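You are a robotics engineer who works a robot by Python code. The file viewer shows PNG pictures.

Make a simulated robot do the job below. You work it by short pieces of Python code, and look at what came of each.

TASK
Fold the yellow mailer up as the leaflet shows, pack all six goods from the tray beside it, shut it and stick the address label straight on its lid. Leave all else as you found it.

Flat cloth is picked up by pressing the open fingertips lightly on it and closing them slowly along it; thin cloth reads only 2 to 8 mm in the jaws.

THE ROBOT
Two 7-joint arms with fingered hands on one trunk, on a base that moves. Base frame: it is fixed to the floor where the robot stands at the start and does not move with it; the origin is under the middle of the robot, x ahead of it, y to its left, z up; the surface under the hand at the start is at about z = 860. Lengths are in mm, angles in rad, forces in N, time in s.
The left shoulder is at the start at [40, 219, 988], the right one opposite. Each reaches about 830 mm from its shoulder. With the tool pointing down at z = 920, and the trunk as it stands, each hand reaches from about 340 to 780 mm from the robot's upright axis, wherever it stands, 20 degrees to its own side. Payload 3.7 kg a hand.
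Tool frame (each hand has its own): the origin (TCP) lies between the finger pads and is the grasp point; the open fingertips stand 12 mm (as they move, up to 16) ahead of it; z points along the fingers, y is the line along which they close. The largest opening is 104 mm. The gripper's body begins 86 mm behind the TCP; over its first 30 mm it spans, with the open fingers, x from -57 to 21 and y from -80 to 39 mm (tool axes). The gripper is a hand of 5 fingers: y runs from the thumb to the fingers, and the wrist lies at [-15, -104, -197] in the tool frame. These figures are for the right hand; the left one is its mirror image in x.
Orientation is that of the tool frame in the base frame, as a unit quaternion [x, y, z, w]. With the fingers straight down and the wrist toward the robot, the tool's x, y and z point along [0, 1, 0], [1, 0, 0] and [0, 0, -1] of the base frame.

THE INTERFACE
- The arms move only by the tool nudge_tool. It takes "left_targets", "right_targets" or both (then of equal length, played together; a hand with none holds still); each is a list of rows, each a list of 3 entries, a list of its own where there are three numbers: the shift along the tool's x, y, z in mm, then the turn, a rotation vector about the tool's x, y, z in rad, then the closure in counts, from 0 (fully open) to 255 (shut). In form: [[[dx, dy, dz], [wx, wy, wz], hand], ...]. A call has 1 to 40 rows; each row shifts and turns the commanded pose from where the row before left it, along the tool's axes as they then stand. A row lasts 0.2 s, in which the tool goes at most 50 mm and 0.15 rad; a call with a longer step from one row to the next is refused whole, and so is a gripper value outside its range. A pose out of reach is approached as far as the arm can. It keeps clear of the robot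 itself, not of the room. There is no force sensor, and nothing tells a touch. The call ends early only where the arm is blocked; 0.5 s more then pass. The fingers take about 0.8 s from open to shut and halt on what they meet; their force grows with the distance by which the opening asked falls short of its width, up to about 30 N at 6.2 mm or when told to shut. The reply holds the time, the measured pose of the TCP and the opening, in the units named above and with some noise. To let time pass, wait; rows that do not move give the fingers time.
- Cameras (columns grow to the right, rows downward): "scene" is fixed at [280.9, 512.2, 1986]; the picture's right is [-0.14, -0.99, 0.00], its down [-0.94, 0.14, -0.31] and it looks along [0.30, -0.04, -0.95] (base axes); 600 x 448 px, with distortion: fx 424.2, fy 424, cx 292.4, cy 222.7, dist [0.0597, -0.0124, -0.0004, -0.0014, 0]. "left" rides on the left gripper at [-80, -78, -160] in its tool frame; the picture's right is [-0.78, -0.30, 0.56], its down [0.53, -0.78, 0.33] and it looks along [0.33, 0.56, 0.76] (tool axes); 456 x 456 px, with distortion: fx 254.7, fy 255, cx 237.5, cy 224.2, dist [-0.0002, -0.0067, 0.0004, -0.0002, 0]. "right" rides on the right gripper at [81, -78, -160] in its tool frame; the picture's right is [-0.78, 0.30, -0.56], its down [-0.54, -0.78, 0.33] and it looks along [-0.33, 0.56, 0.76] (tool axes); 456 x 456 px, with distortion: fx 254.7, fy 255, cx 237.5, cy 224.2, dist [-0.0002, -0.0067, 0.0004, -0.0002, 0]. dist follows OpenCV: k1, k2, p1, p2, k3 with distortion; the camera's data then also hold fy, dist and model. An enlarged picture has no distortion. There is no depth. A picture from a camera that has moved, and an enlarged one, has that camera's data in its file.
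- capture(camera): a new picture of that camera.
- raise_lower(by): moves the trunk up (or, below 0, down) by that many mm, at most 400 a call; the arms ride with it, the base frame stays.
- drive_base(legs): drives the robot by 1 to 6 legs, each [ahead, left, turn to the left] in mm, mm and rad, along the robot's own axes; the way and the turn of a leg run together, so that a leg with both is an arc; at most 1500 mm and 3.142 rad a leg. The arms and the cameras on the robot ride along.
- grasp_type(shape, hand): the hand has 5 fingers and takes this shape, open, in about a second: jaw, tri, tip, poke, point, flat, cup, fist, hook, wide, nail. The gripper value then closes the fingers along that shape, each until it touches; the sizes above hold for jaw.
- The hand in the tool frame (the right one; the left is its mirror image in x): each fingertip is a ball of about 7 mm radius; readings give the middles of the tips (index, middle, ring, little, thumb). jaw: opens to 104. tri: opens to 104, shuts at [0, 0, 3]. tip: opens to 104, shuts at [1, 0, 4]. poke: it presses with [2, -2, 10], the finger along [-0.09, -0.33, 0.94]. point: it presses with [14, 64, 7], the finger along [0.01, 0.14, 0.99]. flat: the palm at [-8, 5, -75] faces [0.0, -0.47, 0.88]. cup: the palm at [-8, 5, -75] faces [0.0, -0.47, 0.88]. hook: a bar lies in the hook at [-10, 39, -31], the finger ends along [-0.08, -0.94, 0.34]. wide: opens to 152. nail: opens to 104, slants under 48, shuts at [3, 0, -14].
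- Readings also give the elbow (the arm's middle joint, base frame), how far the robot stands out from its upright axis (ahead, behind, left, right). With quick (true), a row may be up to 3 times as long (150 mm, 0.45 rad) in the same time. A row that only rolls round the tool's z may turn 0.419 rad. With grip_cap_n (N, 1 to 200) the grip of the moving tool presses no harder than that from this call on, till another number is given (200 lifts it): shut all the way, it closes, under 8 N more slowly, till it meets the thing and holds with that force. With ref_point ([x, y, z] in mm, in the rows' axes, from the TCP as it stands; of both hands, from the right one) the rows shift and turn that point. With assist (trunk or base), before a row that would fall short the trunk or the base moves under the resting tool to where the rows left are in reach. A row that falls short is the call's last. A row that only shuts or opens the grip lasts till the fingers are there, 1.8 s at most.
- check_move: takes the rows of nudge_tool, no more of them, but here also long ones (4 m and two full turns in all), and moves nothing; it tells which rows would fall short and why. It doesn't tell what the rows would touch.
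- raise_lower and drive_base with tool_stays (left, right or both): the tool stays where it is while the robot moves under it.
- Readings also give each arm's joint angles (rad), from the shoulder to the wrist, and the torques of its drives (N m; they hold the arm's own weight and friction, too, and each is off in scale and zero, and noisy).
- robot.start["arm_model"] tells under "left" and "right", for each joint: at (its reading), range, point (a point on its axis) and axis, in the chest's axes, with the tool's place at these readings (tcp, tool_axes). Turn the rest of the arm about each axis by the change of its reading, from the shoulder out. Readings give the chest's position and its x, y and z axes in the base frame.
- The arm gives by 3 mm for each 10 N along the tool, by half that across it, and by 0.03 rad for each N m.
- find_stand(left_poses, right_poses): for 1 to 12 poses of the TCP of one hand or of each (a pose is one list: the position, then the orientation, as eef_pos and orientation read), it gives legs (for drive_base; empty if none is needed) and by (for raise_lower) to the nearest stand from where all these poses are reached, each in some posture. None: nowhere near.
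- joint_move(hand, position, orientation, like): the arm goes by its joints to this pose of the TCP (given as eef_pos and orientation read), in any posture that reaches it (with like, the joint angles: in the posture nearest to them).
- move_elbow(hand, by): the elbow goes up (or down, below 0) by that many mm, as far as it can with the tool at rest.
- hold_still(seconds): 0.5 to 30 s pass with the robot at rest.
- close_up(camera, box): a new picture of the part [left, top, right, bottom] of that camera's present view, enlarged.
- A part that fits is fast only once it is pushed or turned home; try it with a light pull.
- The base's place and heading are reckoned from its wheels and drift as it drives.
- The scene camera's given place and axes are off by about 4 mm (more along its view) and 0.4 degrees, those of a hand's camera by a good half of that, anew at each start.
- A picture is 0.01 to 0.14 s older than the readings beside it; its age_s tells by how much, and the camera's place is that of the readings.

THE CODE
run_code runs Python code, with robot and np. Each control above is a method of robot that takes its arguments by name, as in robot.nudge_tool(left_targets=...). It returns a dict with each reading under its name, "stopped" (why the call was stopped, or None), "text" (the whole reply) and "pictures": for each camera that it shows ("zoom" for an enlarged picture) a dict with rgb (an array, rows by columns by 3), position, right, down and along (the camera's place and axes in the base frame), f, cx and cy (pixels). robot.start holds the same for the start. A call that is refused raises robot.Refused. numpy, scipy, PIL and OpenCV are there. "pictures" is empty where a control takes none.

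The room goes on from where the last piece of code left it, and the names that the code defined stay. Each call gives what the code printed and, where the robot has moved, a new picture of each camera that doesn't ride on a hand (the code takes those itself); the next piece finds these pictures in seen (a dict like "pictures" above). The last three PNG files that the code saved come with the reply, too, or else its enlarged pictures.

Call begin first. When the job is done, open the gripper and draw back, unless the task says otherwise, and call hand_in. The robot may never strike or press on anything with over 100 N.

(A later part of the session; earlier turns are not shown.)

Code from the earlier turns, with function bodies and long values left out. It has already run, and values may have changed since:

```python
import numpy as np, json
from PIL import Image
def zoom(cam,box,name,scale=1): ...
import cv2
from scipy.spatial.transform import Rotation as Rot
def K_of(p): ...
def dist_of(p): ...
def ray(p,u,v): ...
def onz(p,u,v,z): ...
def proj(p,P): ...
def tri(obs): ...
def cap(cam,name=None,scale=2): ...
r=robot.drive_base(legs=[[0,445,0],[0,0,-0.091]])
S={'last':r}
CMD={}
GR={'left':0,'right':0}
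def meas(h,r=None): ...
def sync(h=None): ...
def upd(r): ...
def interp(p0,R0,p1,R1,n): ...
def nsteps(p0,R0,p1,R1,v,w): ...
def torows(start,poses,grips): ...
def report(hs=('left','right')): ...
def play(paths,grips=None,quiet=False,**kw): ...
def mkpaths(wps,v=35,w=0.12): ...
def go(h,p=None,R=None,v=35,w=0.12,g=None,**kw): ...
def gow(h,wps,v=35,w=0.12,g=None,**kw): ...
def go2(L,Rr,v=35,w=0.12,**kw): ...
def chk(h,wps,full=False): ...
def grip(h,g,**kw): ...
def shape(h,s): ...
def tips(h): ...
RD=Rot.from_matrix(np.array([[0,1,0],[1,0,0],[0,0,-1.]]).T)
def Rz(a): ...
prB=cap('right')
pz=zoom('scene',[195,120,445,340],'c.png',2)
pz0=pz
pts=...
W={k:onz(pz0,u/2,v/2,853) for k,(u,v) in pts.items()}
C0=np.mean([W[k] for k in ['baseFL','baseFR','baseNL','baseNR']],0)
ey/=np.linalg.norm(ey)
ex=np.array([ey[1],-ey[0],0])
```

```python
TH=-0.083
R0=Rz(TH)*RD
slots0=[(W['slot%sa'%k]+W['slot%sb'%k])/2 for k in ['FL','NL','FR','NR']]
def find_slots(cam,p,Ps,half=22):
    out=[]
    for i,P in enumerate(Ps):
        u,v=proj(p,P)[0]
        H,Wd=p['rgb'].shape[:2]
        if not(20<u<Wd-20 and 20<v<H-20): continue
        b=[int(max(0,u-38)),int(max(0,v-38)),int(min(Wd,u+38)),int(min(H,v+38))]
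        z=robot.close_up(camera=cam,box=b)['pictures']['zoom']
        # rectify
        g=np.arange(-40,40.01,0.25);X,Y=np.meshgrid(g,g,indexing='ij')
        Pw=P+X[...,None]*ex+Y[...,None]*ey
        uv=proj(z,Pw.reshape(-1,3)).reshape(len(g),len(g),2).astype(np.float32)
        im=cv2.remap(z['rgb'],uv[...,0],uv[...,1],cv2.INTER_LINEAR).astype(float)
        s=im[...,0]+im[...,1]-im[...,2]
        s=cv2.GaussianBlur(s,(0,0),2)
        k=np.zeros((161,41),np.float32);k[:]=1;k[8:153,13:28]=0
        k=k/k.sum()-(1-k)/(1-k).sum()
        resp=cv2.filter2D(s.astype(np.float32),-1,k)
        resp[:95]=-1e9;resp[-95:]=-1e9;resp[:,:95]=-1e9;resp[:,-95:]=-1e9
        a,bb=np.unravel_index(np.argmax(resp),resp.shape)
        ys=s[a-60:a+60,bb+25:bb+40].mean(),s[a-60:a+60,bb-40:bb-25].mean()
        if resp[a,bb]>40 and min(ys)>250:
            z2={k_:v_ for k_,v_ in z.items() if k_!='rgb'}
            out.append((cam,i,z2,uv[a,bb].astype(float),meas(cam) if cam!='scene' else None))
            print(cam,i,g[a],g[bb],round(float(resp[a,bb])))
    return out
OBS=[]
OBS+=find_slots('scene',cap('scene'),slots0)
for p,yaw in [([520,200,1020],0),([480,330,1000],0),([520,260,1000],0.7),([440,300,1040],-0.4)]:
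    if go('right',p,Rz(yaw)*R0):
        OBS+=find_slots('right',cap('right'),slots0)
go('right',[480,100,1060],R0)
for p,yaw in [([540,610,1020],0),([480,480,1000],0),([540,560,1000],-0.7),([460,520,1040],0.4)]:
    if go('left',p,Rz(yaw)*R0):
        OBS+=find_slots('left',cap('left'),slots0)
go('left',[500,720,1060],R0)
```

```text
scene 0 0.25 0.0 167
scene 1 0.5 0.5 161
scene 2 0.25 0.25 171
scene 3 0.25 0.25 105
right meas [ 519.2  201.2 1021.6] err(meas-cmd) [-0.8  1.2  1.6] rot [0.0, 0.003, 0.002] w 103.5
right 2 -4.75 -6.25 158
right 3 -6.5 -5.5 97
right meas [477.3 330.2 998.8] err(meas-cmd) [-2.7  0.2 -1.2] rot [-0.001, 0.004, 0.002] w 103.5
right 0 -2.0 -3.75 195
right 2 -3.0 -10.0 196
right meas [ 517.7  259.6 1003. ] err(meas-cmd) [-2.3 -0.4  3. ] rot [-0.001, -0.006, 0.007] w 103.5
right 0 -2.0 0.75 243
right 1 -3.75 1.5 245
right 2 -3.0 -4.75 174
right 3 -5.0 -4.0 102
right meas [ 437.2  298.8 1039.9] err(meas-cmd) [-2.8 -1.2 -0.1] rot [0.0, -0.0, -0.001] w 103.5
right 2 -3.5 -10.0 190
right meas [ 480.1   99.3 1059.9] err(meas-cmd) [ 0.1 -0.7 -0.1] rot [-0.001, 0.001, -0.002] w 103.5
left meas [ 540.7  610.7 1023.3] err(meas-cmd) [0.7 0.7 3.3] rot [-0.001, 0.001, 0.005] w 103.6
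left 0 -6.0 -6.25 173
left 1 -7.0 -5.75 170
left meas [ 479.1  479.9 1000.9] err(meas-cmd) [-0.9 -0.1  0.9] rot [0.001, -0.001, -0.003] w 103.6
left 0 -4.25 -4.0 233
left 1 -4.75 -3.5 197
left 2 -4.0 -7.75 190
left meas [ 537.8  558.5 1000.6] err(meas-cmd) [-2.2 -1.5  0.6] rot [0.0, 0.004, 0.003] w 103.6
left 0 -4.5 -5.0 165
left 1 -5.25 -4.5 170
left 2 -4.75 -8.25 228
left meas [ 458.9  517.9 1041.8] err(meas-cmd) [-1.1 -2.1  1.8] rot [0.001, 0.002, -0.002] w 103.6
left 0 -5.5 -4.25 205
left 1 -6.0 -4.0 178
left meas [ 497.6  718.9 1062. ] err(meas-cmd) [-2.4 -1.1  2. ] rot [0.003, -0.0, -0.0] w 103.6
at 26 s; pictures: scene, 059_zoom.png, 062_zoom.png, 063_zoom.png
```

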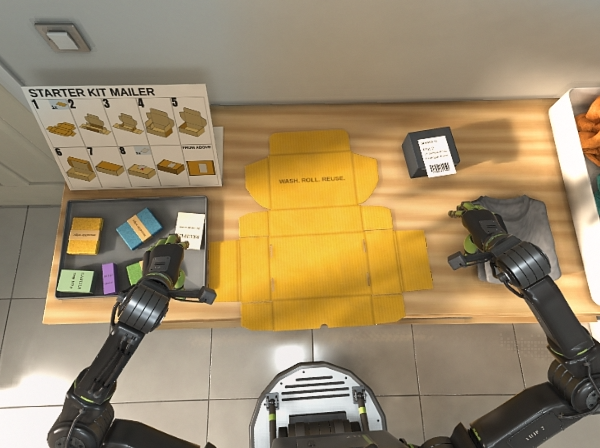

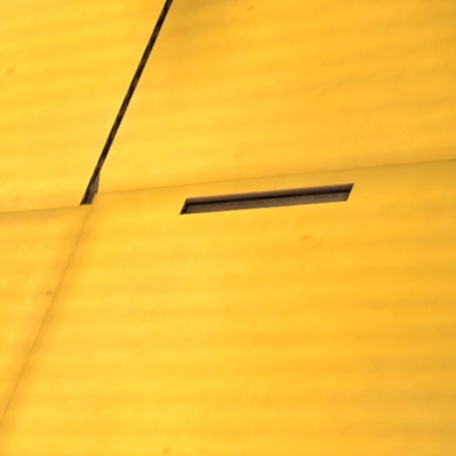

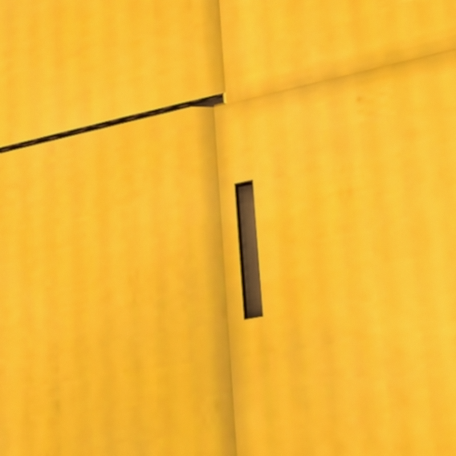

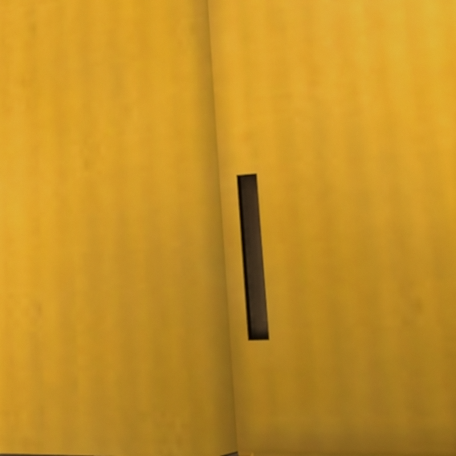

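```python
from scipy.optimize import least_squares
COR={c:np.zeros(6) for c in ['scene','left','right']}
def corr(cam,p,c=None):
    c=COR[cam] if c is None else c
    M=np.array([p['right'],p['down'],p['along']],float).T
    M2=M@Rot.from_rotvec(c[3:]).as_matrix()
    q=dict(p);q['position']=np.array(p['position'],float)+M@c[:3];q['right'],q['down'],q['along']=M2.T
    return q
def res(x):
    cs={'scene':x[:6],'left':x[6:12],'right':x[12:18]}
    z=x[18];P=x[19:].reshape(4,2);out=[]
    for cam,i,p,uv,_ in OBS:
        o,d=ray(corr(cam,p,cs[cam]),*uv)
        out+=list(np.cross(np.r_[P[i],z]-o,d)/(0.4 if cam=='scene' else 1.0))
    out+=list(x[:3]/6)+list(x[3:6]/0.007)
    for k in (6,12): out+=list(x[k:k+3]/2)+list(x[k+3:k+6]/0.004)
    return np.array(out)
x0=np.r_[np.zeros(18),853,np.array(slots0)[:,:2].ravel()]
so=least_squares(res,x0,x_scale=np.r_[np.tile([1,1,1,.002,.002,.002],3),np.ones(9)])
print(np.round(so.x,4).tolist(),np.sqrt(np.mean(so.fun[:-18]**2)))
print(np.sqrt(np.diag(np.linalg.inv(so.jac.T@so.jac)))[18:])
for k in range(5):
    r=robot.hold_still(seconds=0.5);print(r['left_eef_pos'],r['right_eef_pos'])
print(CMD['left'][0],CMD['right'][0])
```

```text
[1.8291, 1.7077, -2.2804, -0.0024, 0.0041, 0.0023, -0.4543, -0.7522, -0.6502, 0.002, -0.001, 0.0005, -0.9028, 0.2408, 0.7654, -0.0002, -0.0016, -0.0004, 860.0454, 561.1982, 523.2765, 469.3142, 531.352, 538.9695, 269.3164, 446.9022, 277.4294] 0.33651131073777024
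[2.  0.7 0.8 0.7 0.8 0.7 0.8 0.8 0.8]
[497.6, 718.9, 1061.9] [479.7, 98.7, 1060.1]
[497.7, 718.9, 1061.9] [479.7, 98.6, 1060.1]
[497.6, 718.9, 1061.9] [479.7, 98.6, 1060.1]
[497.6, 718.9, 1061.9] [479.7, 98.6, 1060.1]
[497.6, 718.9, 1061.9] [479.7, 98.6, 1060.1]
[ 500.  720. 1060.] [ 480.  100. 1060.]
at 29 s; pictures: scene
```

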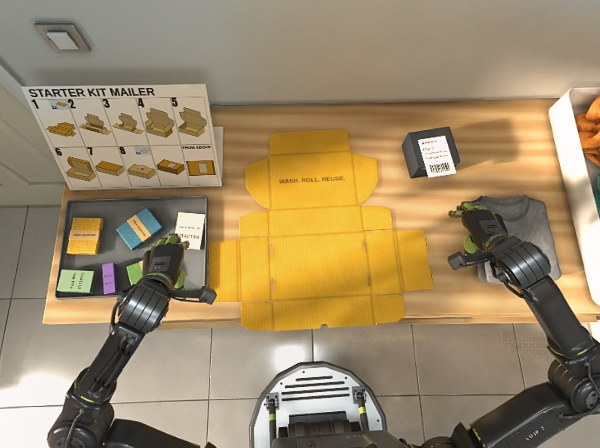

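```python
COR['scene']=so.x[:6];COR['left']=so.x[6:12];COR['right']=so.x[12:18]
def save(rgb,name,scale=2):
    im=Image.fromarray(rgb)
    if scale!=1: im=im.resize((int(im.width*scale),int(im.height*scale)),Image.LANCZOS)
    im.save(name)
def cap(cam,name=None,scale=2):
    p=corr(cam,robot.capture(camera=cam)['pictures'][cam])
    if name: save(p['rgb'],name,scale)
    return p
def zoom(cam,box,name=None,scale=2):
    p=corr(cam,robot.close_up(camera=cam,box=[int(b) for b in box])['pictures']['zoom'])
    if name: save(p['rgb'],name,scale)
    return p
pzc=corr('scene',pz0)
W={k:onz(pzc,u/2,v/2,860) for k,(u,v) in pts.items()}
C0=np.mean([W[k] for k in ['baseFL','baseFR','baseNL','baseNR']],0)
ey=W['baseFL']-W['baseFR']+W['baseNL']-W['baseNR'];ey/=np.linalg.norm(ey);ex=np.array([ey[1],-ey[0],0])
TH=np.arctan2(ex[1],ex[0]);print(C0,TH)
print({k:(round((W[k]-C0)@ex,1),round((W[k]-C0)@ey,1)) for k in W})
AM=robot.start['arm_model']
def chest(r=None):
    r=r or S['last'];return np.array(r['chest position'],float),np.array(r['chest axes'],float).T
def fk(h,q,ch=None):
    m=AM[h];c,A=ch or chest()
    R=np.eye(3);t=np.zeros(3);P=[];Ax=[]
    for i in range(7):
        a=np.array(m['axis'][i]);p=np.array(m['point'][i])
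        P.append(R@p+t);Ax.append(R@a)
        Ri=cv2.Rodrigues(a/np.linalg.norm(a)*(q[i]-m['at'][i]))[0]
        t=R@(p-Ri@p)+t;R=R@Ri
    tcp=R@np.array(m['tcp'])+t;T=R@np.array(m['tool_axes']).T
    return c+A@tcp,A@T,c+np.array(P)@A.T,np.array(Ax)@A.T
for h in ('left','right'):
    p,T,P,Ax=fk(h,S['last'][h+'_joint angles']);print(p,meas(h)[0],S['last'][h+'_joint angles'],S['last'][h+'_elbow']);print(P)
print(S['last']['chest position'])
def ik(h,p,R,q0=None,ch=None,it=100):
    m=AM[h];lo,hi=np.array(m['range']).T;lo=lo+0.03;hi=hi-0.03
    q=np.clip(np.array(q0 if q0 is not None else S['last'][h+'_joint angles'],float),lo,hi);Rm=R.as_matrix()
    for k in range(it):
        t,T,P,Ax=fk(h,q,ch)
        e=np.r_[(p-t)/300,cv2.Rodrigues(Rm@T.T)[0].ravel()]
        if np.linalg.norm(e)<1e-3: break
        J=np.vstack([np.cross(Ax,t-P).T/300,Ax.T])
        act=np.ones(7,bool)
        for _ in range(3):
            Ja=J*act;dq=Ja.T@np.linalg.solve(Ja@Ja.T+1e-3*np.eye(6),e)
            bad=((q<=lo)&(dq<0))|((q>=hi)&(dq>0))
            if not bad.any(): break
            act&=~bad
        dq*=min(1,0.3/max(1e-9,np.abs(dq).max()))
        q=np.clip(q+dq,lo,hi)
    return q,np.linalg.norm(e)
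```

```text
[503.5 400.8 860. ] -0.08559192037025991
{'baseFL': (np.float64(87.4), np.float64(130.4)), 'baseFR': (np.float64(88.2), np.float64(-131.1)), 'baseNL': (np.float64(-87.4), np.float64(132.0)), 'baseNR': (np.float64(-88.2), np.float64(-131.3)), 'slotFLa': (np.float64(64.7), np.float64(126.7)), 'slotFLb': (np.float64(28.9), np.float64(127.1)), 'slotNLa': (np.float64(-27.7), np.float64(126.5)), 'slotNLb': (np.float64(-63.8), np.float64(127.0)), 'slotFRa': (np.float64(64.4), np.float64(-128.4)), 'slotFRb': (np.float64(28.3), np.float64(-127.7)), 'slotNRa': (np.float64(-28.2), np.float64(-128.5)), 'slotNRb': (np.float64(-63.9), np.float64(-127.6)), 'backTL': (np.float64(165.7), np.float64(129.6)), 'backTR': (np.float64(165.8), np.float64(-132.3)), 'lidBL': (np.float64(167.5), np.float64(123.3)), 'lidBR': (np.float64(167.0), np.float64(-124.7)), 'lidTL': (np.float64(335.8), np.float64(122.6)), 'lidTR': (np.float64(335.2), np.float64(-123.6)), 'tuckL': (np.float64(409.3), np.float64(89.2)), 'tuckR': (np.float64(408.1), np.float64(-95.0)), 'dustL1': (np.float64(305.2), np.float64(191.2)), 'dustL2': (np.float64(244.2), np.float64(192.2)), 'dustR1': (np.float64(305.4), np.float64(-193.5)), 'dustR2': (np.float64(244.4), np.float64(-193.1)), 'earBL1': (np.float64(147.4), np.float64(212.2)), 'earBL2': (np.float64(91.7), np.float64(212.2)), 'earBR1': (np.float64(148.2), np.float64(-214.5)), 'earBR2': (np.float64(90.3), np.float64(-213.0)), 'sideL_a': (np.float64(88.2), np.float64(212.3)), 'sideL_b': (np.float64(-86.2), np.float64(212.1)), 'sideL_c': (np.float64(83.0), np.float64(218.5)), 'innerL1': (np.float64(82.0), np.float64(293.9)), 'innerL2': (np.float64(-79.8), np.float64(294.5)), 'innerR1': (np.float64(80.9), np.float64(-296.8)), 'innerR2': (np.float64(-81.5), np.float64(-295.0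)), 'sideR_a': (np.float64(86.0), np.float64(-213.1)), 'sideR_b': (np.float64(-88.7), np.float64(-211.7)), 'sideR_c': (np.float64(83.5), np.float64(-219.6)), 'frontL': (np.float64(-164.2), np.float64(130.6)), 'frontR': (np.float64(-163.8), np.float64(-131.2)), 'notch': (np.float64(-154.4), np.float64(-1.1)), 'earFL': (np.float64(-147.3), np.float64(213.0)), 'earFR': (np.float64(-148.2), np.float64(-212.4)), 'tabedgeL': (np.float64(-126.5), np.float64(327.7)), 'tabedgeR': (np.float64(-153.7), np.float64(-311.0)), 'tabL': (np.float64(46.9), np.float64(297.4)), 'tabR': (np.float64(45.4), np.float64(-299.4))}
[ 496.8  718.9 1063. ] [ 497.6  718.9 1062. ] [2.189, 1.026, -1.482, 1.66, 1.564, -1.635, 0.628] [221.8, 915.5, 1095.3]
[[  48.4  596.8  988.9]
 [  53.9  665.2  989. ]
 [ 100.4  743.  1017.7]
 [ 220.9  913.4 1096. ]
 [ 283.5  869.  1153.3]
 [ 393.7  742.1 1260.1]
 [ 426.8  739.5 1216.2]]
[ 477.8   98.2 1061.1] [ 479.7   98.6 1060.1] [2.199, 0.969, -1.555, 1.546, -1.585, 1.574, -2.559] [159.7, -34.3, 1101.8]
[[  24.5  296.5  988.4]
 [  19.   228.3  988.4]
 [  56.2  146.6 1019.9]
 [ 157.   -33.8 1103.6]
 [ 230.9   -5.3 1157.4]
 [ 372.2   92.2 1258.3]
 [ 405.2   89.3 1214.4]]
[-1.5, 451.1, 988.0]
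at 29 s; pictures: none, as the robot has not moved
```

```python
RW=Rz(TH)
def Lw(p): return C0+RW.apply(np.array(p,float))
def Wl(p): return RW.inv().apply(np.array(p,float)-C0)
def Rx(a): return Rot.from_rotvec([a,0,0])
def Ry(a): return Rot.from_rotvec([0,a,0])
D=np.deg2rad
def ori(yaw=0,pitch=0,roll=0):
    # local frame: yaw about z (deg), pitch>0: fingers swing forward, roll>0: fingers swing to +y (left)
    return RW*Rz(D(yaw))*Rx(D(roll))*Ry(-D(pitch))*RD
print(ori(0,30).apply([0,0,1]),ori(0,0,30).apply([0,0,1]))
wp=[(Lw([-10,-300,70]),ori(5,45))]
if chk('right',wp):
    gow('right',wp)
    p1=cap('right','a.png')
    u,v=proj(p1,Lw([200,-180,0]))[0]
    zoom('right',[u-70,v-70,u+70,v+70],'b.png')
    print(Wl(p1['position']))
```

```text
[ 0.5 -0.  -0.9] [ 0.   0.5 -0.9]
right every row is in reach
right meas [466.6 103.1 929.8] err(meas-cmd) [-1.3  0.3 -0.2] rot [-0.002, 0.005, 0.004] w 103.5
[-185.9 -234.4  127.9]
at 32 s; pictures: scene, a.png, b.png
```

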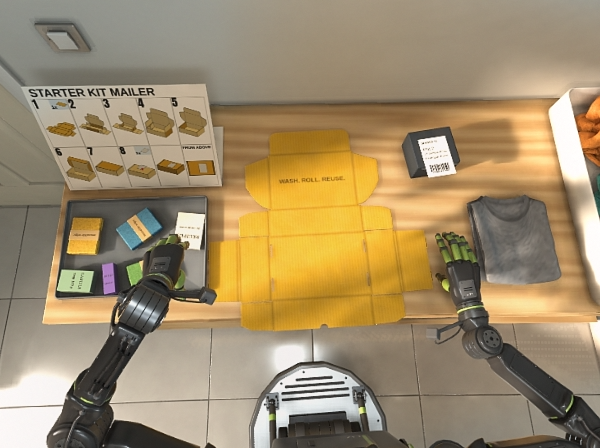

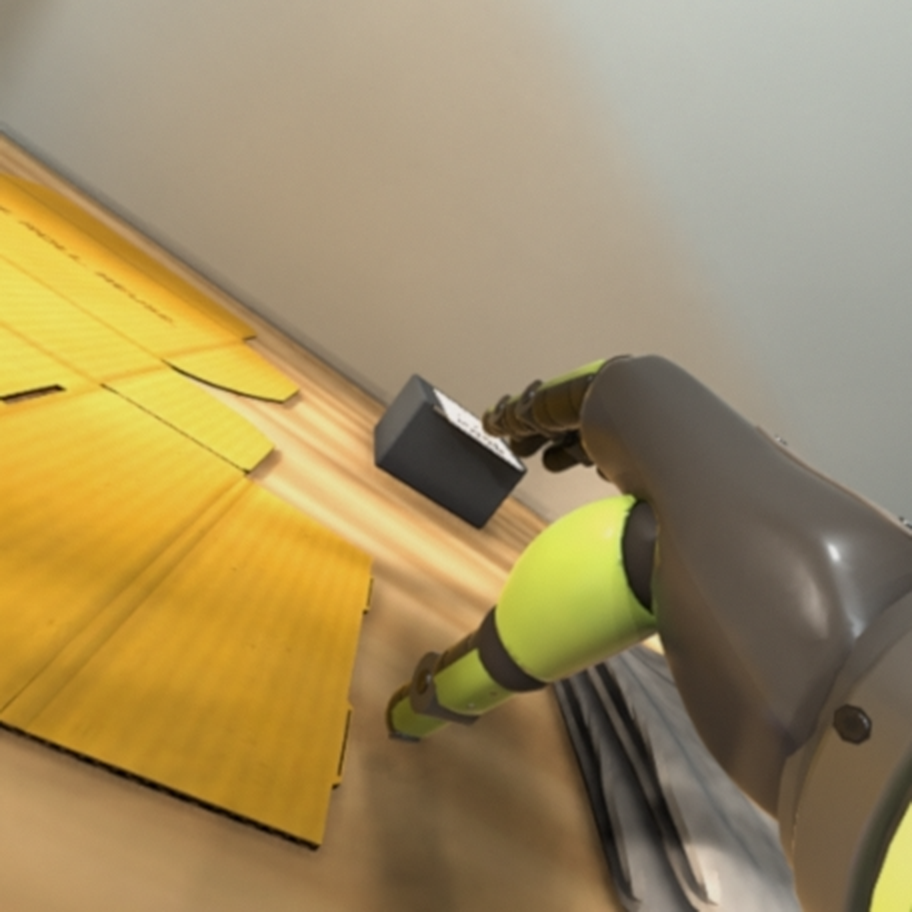

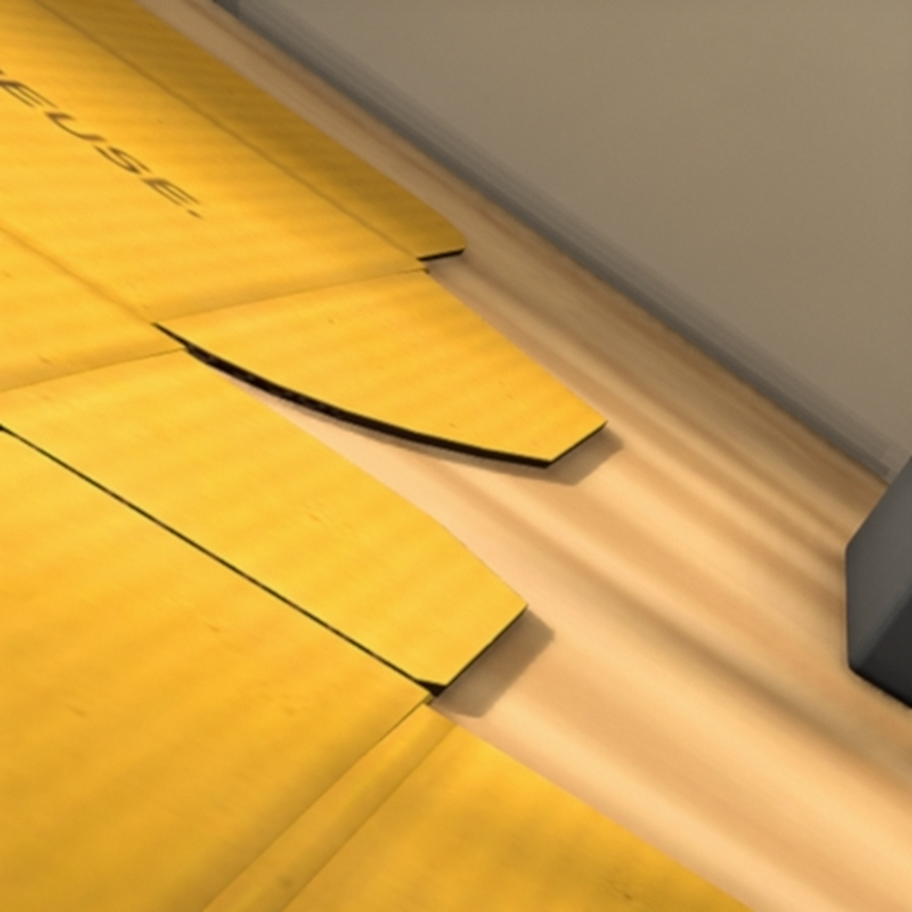

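```python
def frameR(x=None,y=None,z=None):
    # tool axes given in local frame (two of them)
    n=lambda a:np.array(a,float)/np.linalg.norm(a)
    if z is not None and y is not None:
        z=n(z);y=n(np.array(y,float)-z*(np.array(y,float)@z));x=np.cross(y,z)
    elif z is not None:
        z=n(z);x=n(np.array(x,float)-z*(np.array(x,float)@z));y=np.cross(z,x)
    else:
        x=n(x);y=n(np.array(y,float)-x*(np.array(y,float)@x));z=np.cross(x,y)
    return RW*Rot.from_matrix(np.array([x,y,z]).T)
Rs=frameR(x=[0,0,1],z=[0.45,0.89,0])
wp=[(Lw([-10,-300,200]),ori(5,45)),(Lw([30,20,290]),Rs)]
from PIL import ImageDraw
def toolview(h,cam='scene',xr=0,plane='yz'):
    p,R=meas(h);pc=cap(cam)
    c=p+R.apply([0,0,-80]);u,v=proj(pc,c)[0]
    z=zoom(cam,[u-100,v-100,u+100,v+100])
    a=np.arange(-170,140,0.5);b=np.arange(-260,40,0.5)
    A,B=np.meshgrid(a,b)
    T=np.stack([np.full_like(A,xr),A,B],-1) if plane=='yz' else np.stack([A,np.full_like(A,xr),B],-1)
    uv=proj(z,p+R.apply(T.reshape(-1,3))).reshape(*A.shape,2).astype(np.float32)
    im=cv2.remap(z['rgb'],uv[...,0],uv[...,1],cv2.INTER_CUBIC).copy()
    for k in range(-250,141,50):
        cv2.line(im,(int((k+170)*2),0),(int((k+170)*2),im.shape[0]),(255,0,0) if k==0 else (0,160,255),1)
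        cv2.line(im,(0,int((k+260)*2)),(im.shape[1],int((k+260)*2)),(255,0,0) if k==0 else (0,160,255),1)
    return im
SH={}
if chk('right',wp):
    gow('right',wp)
    ims=[]
    for s in ['jaw','poke','point','flat','nail','hook']:
        r=shape('right',s);SH[s]=r['right_fingertips']
        im=toolview('right');cv2.putText(im,s,(10,30),0,1,(255,255,255),2);ims.append(im)
    save(np.vstack([np.hstack(ims[:3]),np.hstack(ims[3:])]),'a.png',1)
```

```text
right every row is in reach
right meas [ 534.1  418.1 1149.1] err(meas-cmd) [-1.  -0.1 -0.9] rot [-0.001, -0.002, 0.007] w 103.5
right jaw [[6.3, 58.7, 2.1], [-11.0, 58.8, 4.5], [-27.5, 60.0, 0.6], [-43.0, 57.0, -19.5], [-0.2, -59.3, 2.4]] None
right poke [[-0.3, 12.5, 6.3], [-9.3, -3.9, -42.3], [-24.9, -7.3, -52.7], [-38.2, -9.1, -56.5], [35.8, 40.2, -31.2]] None
right point [[13.8, 61.4, 1.0], [-10.2, -7.8, -51.6], [-26.0, -10.7, -57.4], [-38.1, -10.2, -63.1], [18.6, 31.5, -25.1]] None
right flat [[10.8, 91.0, -18.5], [-12.3, 97.9, -10.5], [-33.7, 93.7, -20.2], [-54.6, 66.9, -28.7], [43.7, 56.1, -48.0]] None
right nail [[-0.4, 59.5, 2.0], [-9.3, -3.1, -44.9], [-25.7, -6.0, -52.2], [-37.5, -9.2, -55.7], [8.6, -54.3, 3.4]] None
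right hook [[7.9, 34.5, -15.0], [-10.9, 40.1, -7.9], [-28.6, 31.9, -15.9], [-48.0, 25.0, -28.5], [50.1, 48.2, -41.4]] None
at 44 s; pictures: scene, a.png
```

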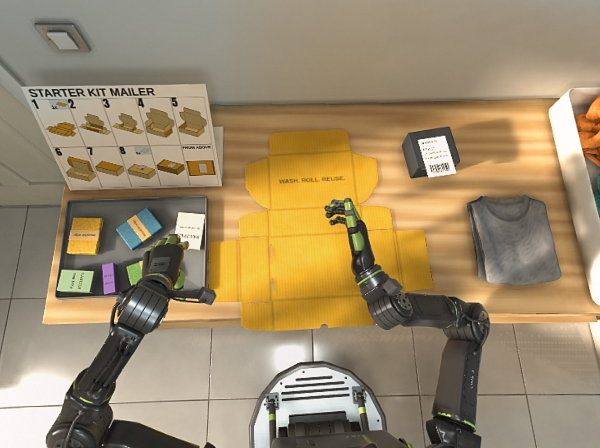

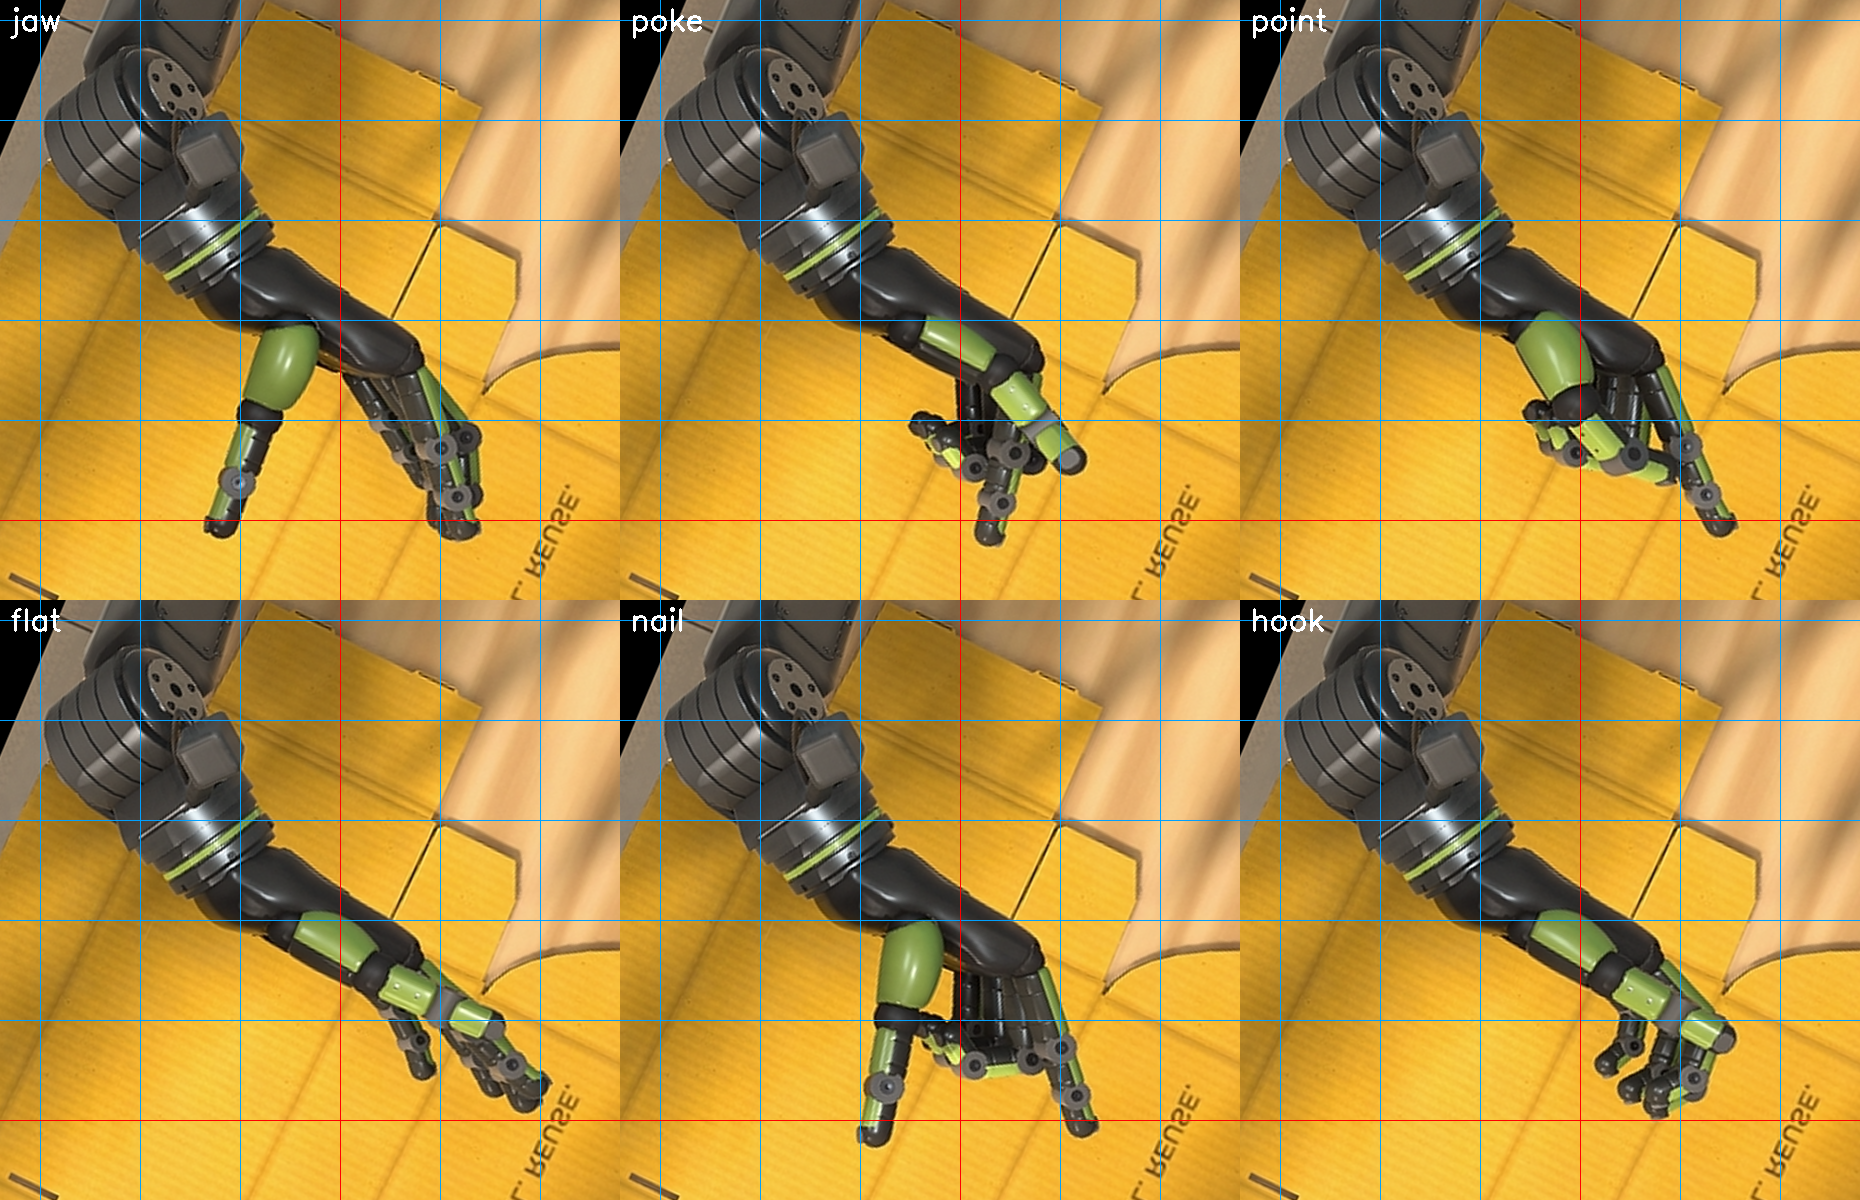

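```python
ims=[]
for s,g in [('jaw',130),('jaw',255),('nail',170),('nail',255),('point',255),('wide',0)]:
    if S['last']['right_shape']!=s: shape('right',s)
    grip('right',g,quiet=True);upd(robot.hold_still(seconds=0.5))
    print(s,g,S['last']['right_width'],S['last']['right_fingertips']);SH[s,g]=S['last']['right_fingertips']
    im=toolview('right');cv2.putText(im,s+str(g),(10,30),0,1,(255,255,255),2);ims.append(im)
save(np.vstack([np.hstack(ims[:3]),np.hstack(ims[3:])]),'a.png',1)
shape('right','jaw')
```

```text
right jaw [[6.1, 59.8, 3.0], [-10.9, 59.1, 3.3], [-26.8, 57.1, 0.3], [-43.8, 58.5, -19.6], [3.3, -56.1, 3.5]] None
jaw 130 51.2 [[6.6, 33.0, 3.7], [-10.9, 32.4, 2.9], [-27.5, 33.8, -0.1], [-42.2, 35.0, -11.7], [0.1, -32.7, 3.6]]
jaw 255 0.0 [[7.2, 5.6, 3.5], [-10.1, 2.7, 2.6], [-26.6, 3.4, 0.0], [-41.6, 6.7, -11.5], [0.5, 2.0, 0.0]]
right nail [[0.7, 55.6, 2.5], [-7.9, -5.1, -44.8], [-24.4, -8.6, -53.6], [-35.1, -8.3, -57.7], [-1.3, -57.1, 1.9]] None
nail 170 34.2 [[2.4, 24.0, -13.9], [-9.2, -3.6, -46.7], [-25.0, -7.1, -54.4], [-36.7, -7.7, -61.5], [0.8, -24.5, -15.0]]
nail 255 0.1 [[5.5, 3.5, -14.4], [-8.9, -4.0, -50.5], [-24.9, -7.2, -59.0], [-36.6, -8.4, -64.8], [2.4, -5.9, -15.1]]
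right point [[14.4, 63.7, -0.8], [-9.3, -8.1, -52.9], [-24.6, -10.2, -61.8], [-38.0, -11.1, -63.0], [17.8, 32.7, -26.8]] None
point 255 0.1 [[14.1, 63.4, 0.5], [-8.8, -7.5, -57.8], [-24.6, -10.1, -61.3], [-36.8, -10.2, -66.9], [17.5, 30.8, -27.2]]
right wide [[6.3, 80.9, -13.0], [-10.6, 81.2, -12.3], [-28.1, 79.2, -14.5], [-47.8, 68.1, -28.1], [3.0, -80.5, -10.5]] None
wide 0 151.4 [[5.3, 82.8, -14.7], [-11.7, 82.5, -12.7], [-27.6, 84.0, -17.4], [-46.6, 77.3, -38.2], [1.1, -84.7, -15.2]]
right jaw [[6.3, 59.9, 1.8], [-10.3, 60.9, 4.2], [-26.6, 63.4, -1.5], [-42.9, 60.3, -20.9], [0.1, -59.2, 0.6]] None
at 61 s; pictures: scene, a.png
```

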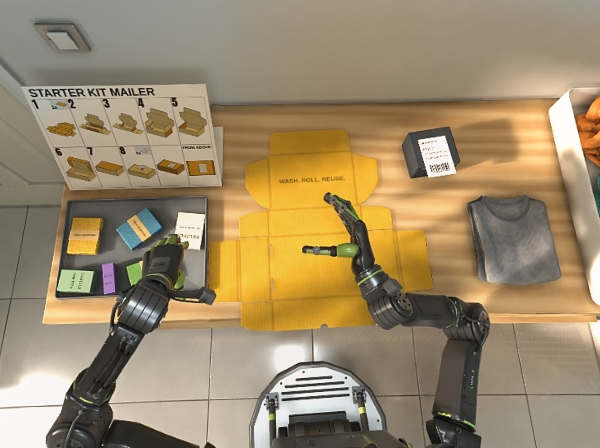

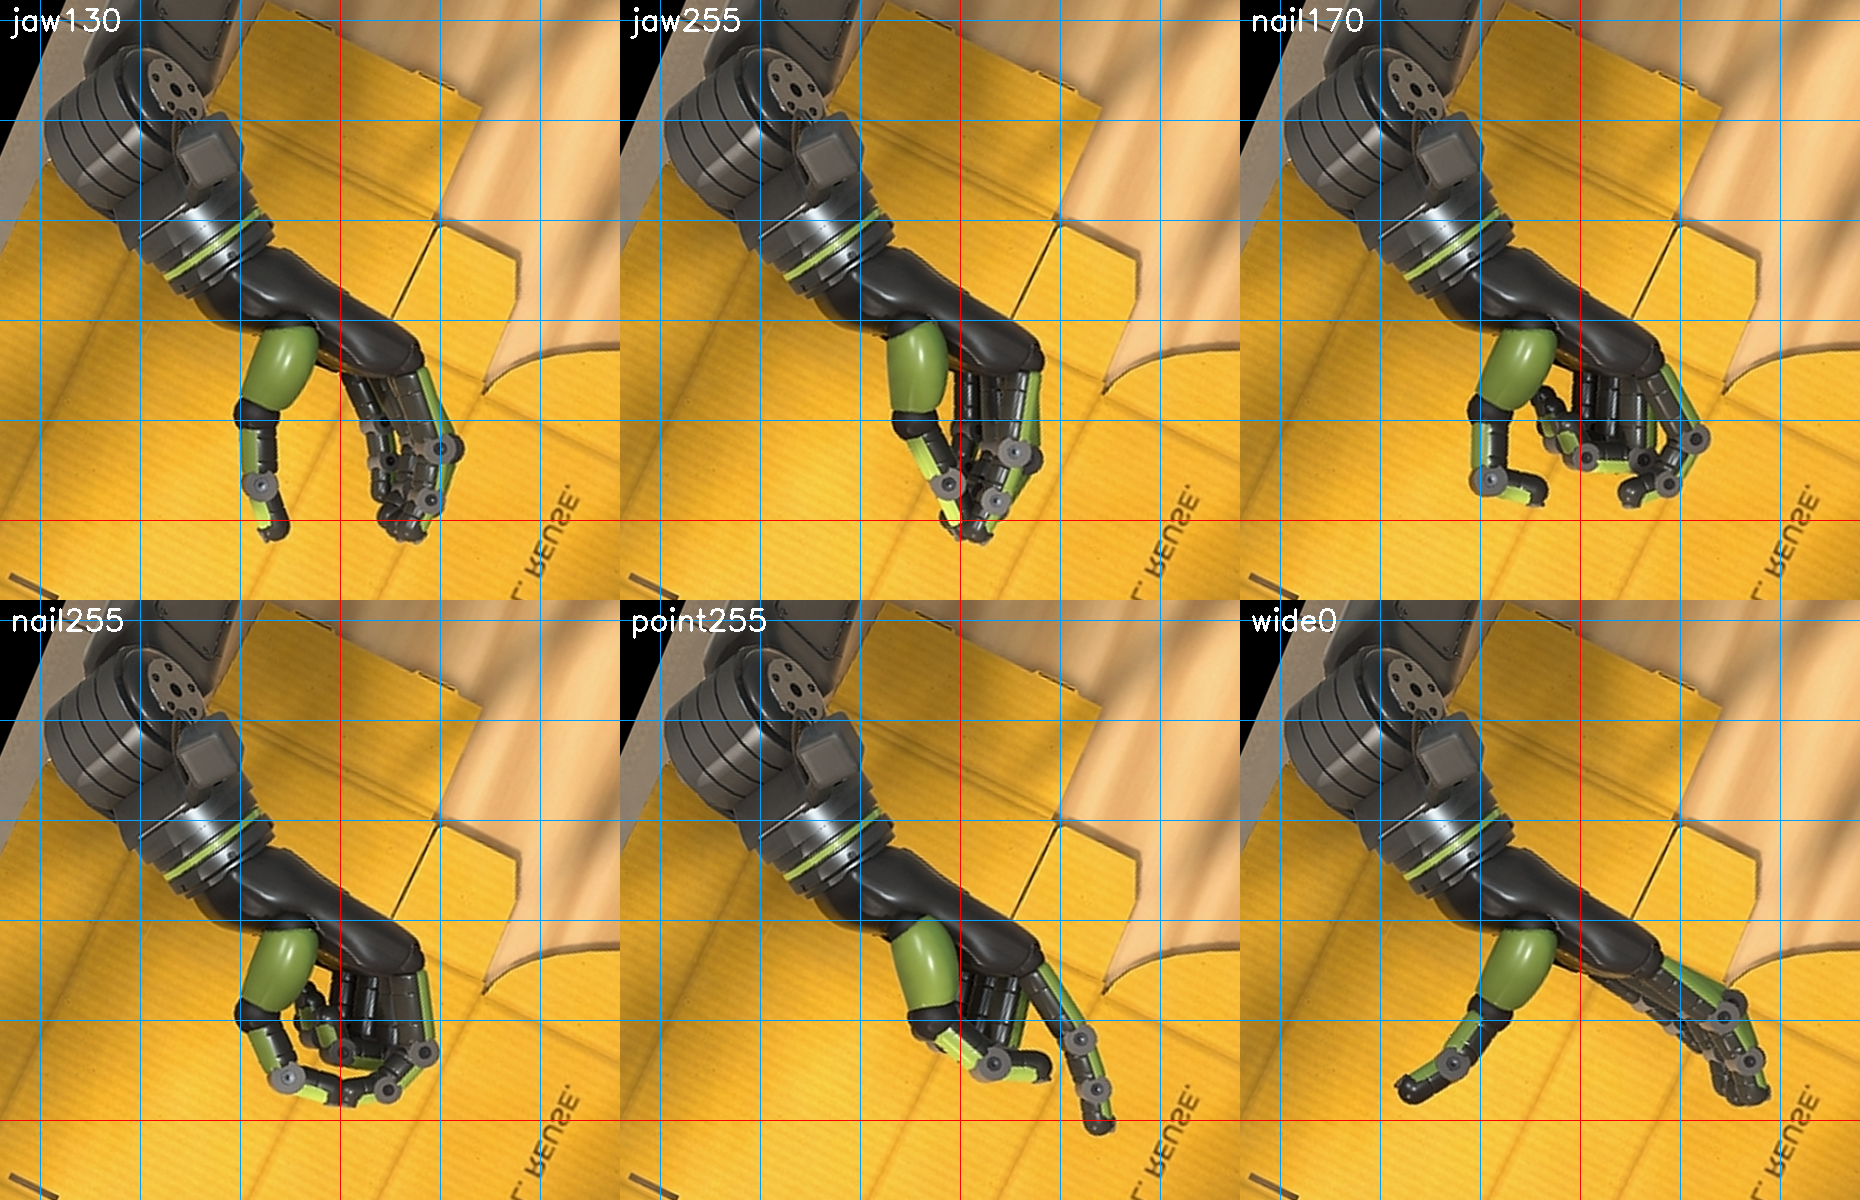

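```python
gow('right',[(Lw([-20,-280,200]),ori(0,0))])
def margin(h,q):
    lo,hi=np.array(AM[h]['range']).T;return np.minimum(q-lo,hi-q)
def ikpath(h,wps,dz=0,dx=0,q0=None,start=None):
    c,A=chest();ch=(c+np.array([0,0,dz])+A[:,0]*dx,A)
    q=np.array(q0 if q0 is not None else S['last'][h+'_joint angles']);cur=start or CMD[h];out=[]
    for p,R in wps:
        worst=0
        for pp,RR in interp(*cur,p,R,nsteps(*cur,p,R,60,0.3)):
            q,e=ik(h,pp,RR,q,ch,40);worst=max(worst,e)
        cur=(p,R);out.append((q.copy(),e,worst))
    return out
tests={'front0':([-150,-80,0],ori(0,35)),'front1':([-60,-80,80],ori(0,0)),'side0':([0,-280,0],ori(90,0,0)),'side1':([0,-120,170],ori(90,0)),'side2':([0,-110,30],ori(90,-20)),'notch':([190,-150,0],ori(60,0)),'lid':([90,0,200],ori(0,60)),'lidtop':([100,0,330],ori(0,20)),'far':([400,-50,0],ori(0,0)),'rev':([0,-130,60],ori(-90,0))}
for dz in (0,100,200):
    print('dz',dz)
    for k,(p,R) in tests.items():
        q,e,w=ikpath('right',[(Lw(p),R)],dz)[0]
        print('  ',k,np.round(q,2).tolist(),'err %.3f'%e,'margin %.2f'%margin('right',q).min())
```

```text
right meas [ 459.2  123.5 1060.3] err(meas-cmd) [-0.4 -0.   0.3] rot [-0.003, 0.0, 0.001] w 103.3
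dz 0
   front0 [1.99, 0.17, -1.99, 2.48, -2.41, 1.98, -0.8] err 0.193 margin 0.03
   front1 [1.7, 0.57, -1.19, 2.03, -1.93, 1.83, -1.81] err 0.000 margin 0.18
   side0 [1.17, 1.23, -0.88, 2.02, -1.52, 1.28, -2.97] err 0.991 margin 0.03
   side1 [1.46, 0.38, -0.47, 1.76, -1.48, 1.98, -2.97] err 0.550 margin 0.03
   side2 [1.64, 0.74, -1.33, 1.8, -1.46, 1.53, -2.97] err 0.709 margin 0.03
   notch [1.93, 0.81, -1.88, 1.37, -1.7, 0.77, -2.97] err 0.826 margin 0.03
   lid [2.13, 0.3, -1.95, 1.86, -2.83, 1.43, -1.24] err 0.000 margin 0.03
   lidtop [2.12, 0.03, -1.17, 0.88, -2.15, 1.56, -2.38] err 0.000 margin 0.44
   far [1.56, -0.16, -1.52, 0.06, -1.84, 0.94, -2.84] err 0.615 margin 0.03
   rev [2.11, 0.2, -1.99, 1.32, -1.36, 1.98, -0.65] err 0.000 margin 0.03
dz 100
   front0 [1.89, -0.16, -2.54, 2.48, -2.61, 1.98, -0.22] err 0.078 margin 0.03
   front1 [1.48, 0.61, -1.29, 2.14, -2.17, 1.73, -1.74] err 0.000 margin 0.28
   side0 [2.05, 0.89, -2.54, 2.03, -2.14, 0.26, -2.97] err 0.630 margin 0.03
   side1 [1.27, 0.42, -0.49, 1.81, -1.57, 1.98, -2.97] err 0.834 margin 0.03
   side2 [2.25, 0.32, -2.54, 2.0, -1.64, 0.39, -2.97] err 0.436 margin 0.03
   notch [2.08, 0.62, -2.46, 1.34, -1.54, 0.33, -2.97] err 0.754 margin 0.03
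   lid [2.2, 0.07, -2.35, 1.9, -2.83, 1.48, -0.77] err 0.001 margin 0.03
   lidtop [1.91, 0.18, -1.21, 1.28, -2.25, 1.57, -2.16] err 0.000 margin 0.44
   far [1.43, 0.0, -1.72, 0.36, -1.77, 0.83, -2.61] err 0.649 margin 0.33
   rev [1.82, 0.26, -1.85, 1.41, -1.59, 1.98, -0.51] err 0.000 margin 0.03
dz 200
   front0 [1.6, -0.01, -2.54, 2.31, -2.83, 1.98, -0.45] err 0.115 margin 0.03
   front1 [1.24, 0.63, -1.39, 2.14, -2.45, 1.62, -1.72] err 0.000 margin 0.37
   side0 [1.25, 0.42, -2.54, 0.06, -2.83, -1.66, -2.06] err 0.309 margin 0.03
   side1 [2.28, 0.55, -2.54, 2.07, -1.74, 0.16, -2.97] err 0.478 margin 0.03
   side2 [2.01, 0.31, -2.54, 1.87, -1.78, 0.38, -2.97] err 0.352 margin 0.03
   notch [1.83, 0.43, -2.54, 1.22, -1.56, 0.08, -2.97] err 0.497 margin 0.03
   lid [2.04, -0.11, -2.54, 1.81, -2.83, 1.59, -0.55] err 0.027 margin 0.03
   lidtop [1.7, 0.25, -1.25, 1.51, -2.4, 1.55, -2.01] err 0.000 margin 0.46
   far [1.3, 0.02, -1.9, 0.36, -1.61, 0.68, -2.57] err 0.766 margin 0.33
   rev [1.52, 0.27, -1.73, 1.39, -1.87, 1.98, -0.48] err 0.000 margin 0.03
at 65 s; pictures: scene
```

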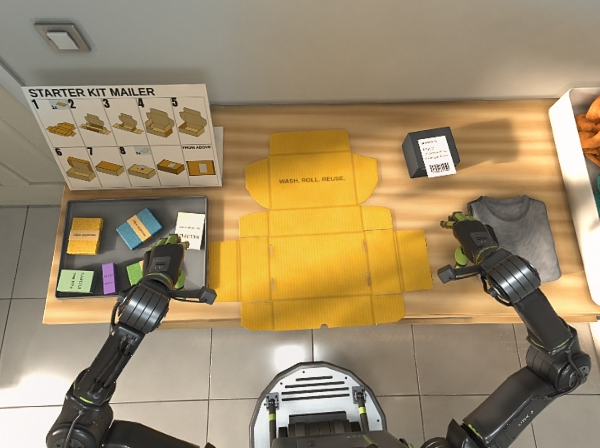

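```python
qr=np.array(S['last']['right_joint angles']);print(qr)
qf=qr.copy();qf[4]+=np.pi;qf[5]*=-1;qf[6]+=np.pi
qf,e=ik('right',*CMD['right'],qf);print(qf,e)
for dz,dx in ((0,0),(100,0),(200,0),(100,-80)):
    print('dz',dz,dx)
    for k,(p,R) in tests.items():
        q,e,w=ikpath('right',[(Lw(p),R)],dz,dx,q0=qf)[0]
        print('  ',k,np.round(q,2).tolist(),'err %.3f'%e,'margin %.2f'%margin('right',q).min())
```

```text
[ 1.9  0.9 -1.   1.7 -1.8  1.8 -2.5]
[ 1.8  0.9 -1.   1.7  1.4 -1.8  0.7] 2.8382258617495827e-05
dz 0 0
   front0 [1.99, 0.17, -1.99, 2.48, 0.73, -1.98, 2.35] err 0.193 margin 0.03
   front1 [1.7, 0.57, -1.19, 2.03, 1.21, -1.83, 1.33] err 0.000 margin 0.18
   side0 [1.37, 0.88, -0.97, 1.27, 1.92, -1.7, -1.11] err 0.000 margin 0.31
   side1 [1.72, 0.47, -0.92, 1.12, 1.88, -1.82, -0.7] err 0.000 margin 0.19
   side2 [1.57, 0.45, -1.15, 1.34, 1.66, -1.74, -0.64] err 0.000 margin 0.26
   notch [1.59, 0.21, -1.06, 0.36, 1.6, -1.37, -0.93] err 0.038 margin 0.33
   lid [1.67, 0.35, -1.42, 1.86, 0.03, -1.52, 1.43] err 0.000 margin 0.49
   lidtop [2.12, 0.03, -1.17, 0.88, 0.99, -1.56, 0.76] err 0.000 margin 0.44
   far [1.56, -0.16, -1.5, 0.06, 1.29, -0.94, 0.3] err 0.613 margin 0.03
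   rev [2.11, 0.2, -1.99, 1.32, 1.78, -1.98, 2.49] err 0.000 margin 0.03
dz 100 0
   front0 [1.89, -0.17, -2.54, 2.48, 0.54, -1.98, 2.92] err 0.078 margin 0.03
   front1 [1.48, 0.61, -1.29, 2.14, 0.97, -1.73, 1.4] err 0.000 margin 0.28
   side0 [1.2, 0.91, -1.07, 1.29, 1.91, -1.5, -1.25] err 0.001 margin 0.51
   side1 [1.52, 0.59, -1.0, 1.35, 1.87, -1.63, -0.73] err 0.000 margin 0.38
   side2 [1.41, 0.51, -1.25, 1.43, 1.58, -1.56, -0.67] err 0.000 margin 0.45
   notch [1.44, 0.2, -1.09, 0.32, 1.65, -1.23, -1.04] err 0.072 margin 0.29
   lid [1.43, 0.36, -1.49, 1.9, -0.23, -1.52, 1.5] err 0.001 margin 0.49
   lidtop [1.91, 0.18, -1.21, 1.28, 0.89, -1.57, 0.98] err 0.000 margin 0.44
   far [1.43, -0.0, -1.72, 0.36, 1.36, -0.83, 0.54] err 0.647 margin 0.33
   rev [1.82, 0.26, -1.85, 1.41, 1.55, -1.98, 2.63] err 0.000 margin 0.03
dz 200 0
   front0 [0.72, 0.62, -1.81, 2.32, -0.68, -1.78, 1.66] err 0.000 margin 0.20
   front1 [1.24, 0.63, -1.39, 2.14, 0.69, -1.62, 1.42] err 0.000 margin 0.37
   side0 [1.08, 0.87, -1.17, 1.19, 1.92, -1.33, -1.41] err 0.000 margin 0.68
   side1 [1.36, 0.67, -1.11, 1.45, 1.83, -1.43, -0.81] err 0.000 margin 0.58
   side2 [1.28, 0.51, -1.36, 1.39, 1.51, -1.37, -0.73] err 0.000 margin 0.64
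   notch [1.27, 0.21, -1.14, 0.36, 1.7, -1.07, -1.11] err 0.078 margin 0.33
   lid [1.17, 0.36, -1.51, 1.82, -0.5, -1.46, 1.57] err 0.001 margin 0.55
   lidtop [1.7, 0.25, -1.25, 1.51, 0.74, -1.55, 1.13] err 0.000 margin 0.46
   far [1.3, 0.02, -1.9, 0.36, 1.53, -0.68, 0.57] err 0.765 margin 0.33
   rev [1.52, 0.27, -1.73, 1.39, 1.27, -1.98, 2.67] err 0.000 margin 0.03
dz 100 -80
   front0 [1.05, 0.64, -1.62, 2.38, -0.24, -1.75, 1.57] err 0.001 margin 0.13
   front1 [1.47, 0.55, -1.29, 1.83, 0.94, -1.59, 1.19] err 0.000 margin 0.41
   side0 [1.35, 0.59, -1.07, 0.69, 1.81, -1.62, -1.49] err 0.000 margin 0.38
   side1 [1.62, 0.35, -1.03, 0.79, 1.79, -1.7, -1.03] err 0.001 margin 0.31
   side2 [1.48, 0.29, -1.25, 0.9, 1.56, -1.57, -0.97] err 0.000 margin 0.43
   notch [1.48, 0.06, -1.06, 0.06, 1.63, -1.21, -1.18] err 0.306 margin 0.03
   lid [1.39, 0.3, -1.4, 1.57, -0.26, -1.25, 1.49] err 0.001 margin 0.70
   lidtop [1.91, 0.01, -1.22, 0.79, 0.87, -1.34, 0.75] err 0.001 margin 0.41
   far [1.37, -0.1, -1.72, 0.08, 1.59, -0.78, 0.29] err 0.965 margin 0.04
   rev [1.7, 0.1, -1.75, 0.91, 1.31, -1.98, 2.29] err 0.000 margin 0.03
at 65 s; pictures: none, as the robot has not moved
```

```python
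r=upd(robot.raise_lower(by=170));sync();print(r['stopped'],r['chest position'])
def jmove(h,p,R,like=None):
    a=dict(hand=h,position=[float(x) for x in p],orientation=[float(x) for x in R.as_quat()])
    if like is not None: a['like']=[float(x) for x in like]
    r=upd(robot.joint_move(**a));CMD[h]=(np.array(p,float),R)
    print(r['stopped'],r[h+'_joint angles']);report([h])
    if r['stopped']: print(r['text']);sync(h)
    return r
pt=Lw([0,-280,330]);Rt=ori(0,0)
qf,e=ik('right',pt,Rt,qf);print(qf,e)
jmove('right',pt,Rt,qf)
```

```text
None [-0.4, 449.0, 1158.1]
[ 1.8  0.9 -1.   1.7  1.3 -1.7  0.7] 5.448924737162552e-05
None [1.754, 0.935, -1.033, 1.689, 1.314, -1.758, 0.663]
right meas [ 479.9  121.4 1191. ] err(meas-cmd) [ 0.3 -0.4  1. ] rot [-0.001, 0.004, -0.004] w 103.3
at 75 s; pictures: scene
```

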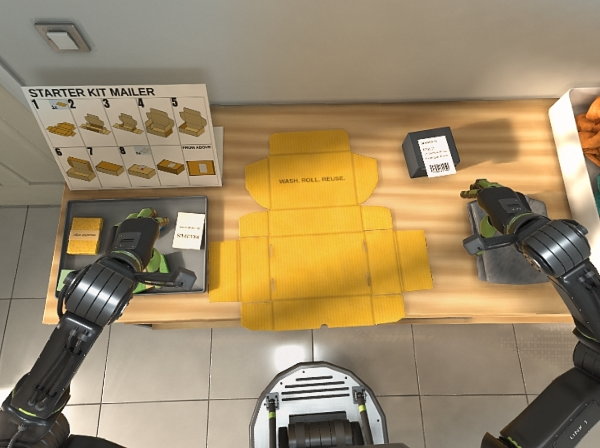

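```python
def torq(h,n=4):
    return np.mean([upd(robot.hold_still(seconds=0.5))[h+'_joint torques'] for _ in range(n)],0) if n>1 else np.array(S['last'][h+'_joint torques'])
def force(h,dt):
    t,T,P,Ax=fk(h,S['last'][h+'_joint angles'])
    J=np.cross(Ax,t-P)/1000
    wgt=np.array([1,1,1,1,3,3,3.])
    return RW.inv().apply(np.linalg.lstsq(J*wgt[:,None],dt*wgt,rcond=None)[0])
def tipsl(h): return np.array([Wl(t) for t in tips(h)])
def st(h):
    p,R=meas(h);print(h,'tcp',Wl(p),'cmd',Wl(CMD[h][0]),'rot',np.round(RW.inv().apply((R*CMD[h][1].inv()).as_rotvec()),3).tolist(),'w',S['last'][h+'_width'],'tips',np.round(tipsl(h)).astype(int).tolist())
RH=ori(-40,0)
wp=[(Lw([25,70,200]),RH),(Lw([25,70,30]),RH)]
if chk('left',wp):
    gow('left',wp,g=70)
    go('left',Lw([25,70,20]),v=5)
    t0=torq('left',2);st('left')
    for z in (16,13,11,9,7):
        go('left',Lw([25,70,z]),v=3,quiet=True)
        print(z,Wl(meas('left')[0]),tipsl('left')[:,2],force('left',torq('left',1)-t0))
```

```text
left every row is in reach
left meas [536.1 471.4 888.5] err(meas-cmd) [ 1.7  3.  -1.5] rot [-0.003, 0.001, 0.006] w 73.7
left meas [536.  469.  879.6] err(meas-cmd) [ 1.6  0.6 -0.4] rot [-0.001, 0.002, 0.003] w 73.7
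left tcp [26.4 71.  19.6] cmd [25. 70. 20.] rot [-0.001, 0.002, 0.003] w 73.7 tips [[56, 38, 16], [68, 51, 15], [78, 63, 20], [88, 74, 33], [-9, 101, 17]]
16 [28.3 71.6 16.7] [12.8 12.4 16.8 29.8 14.1] [ 0.2 -0.5 -0.6]
13 [26.1 71.  14.3] [10.7  9.9 14.6 27.7 11.4] [ 0.1  0.4 -2.5]
11 [26.2 70.6 13.9] [10.3 11.  14.4 27.5 11. ] [-1.  -0.7 -4.5]
9 [27.8 69.6 13.4] [10.   9.9 14.1 27.2  9.6] [-0.2 -0.4 -8.2]
7 [25.5 72.4 14.5] [11.  10.1 14.9 28.1 10.4] [  3.1  -2.4 -12.3]
at 83 s; pictures: scene
```

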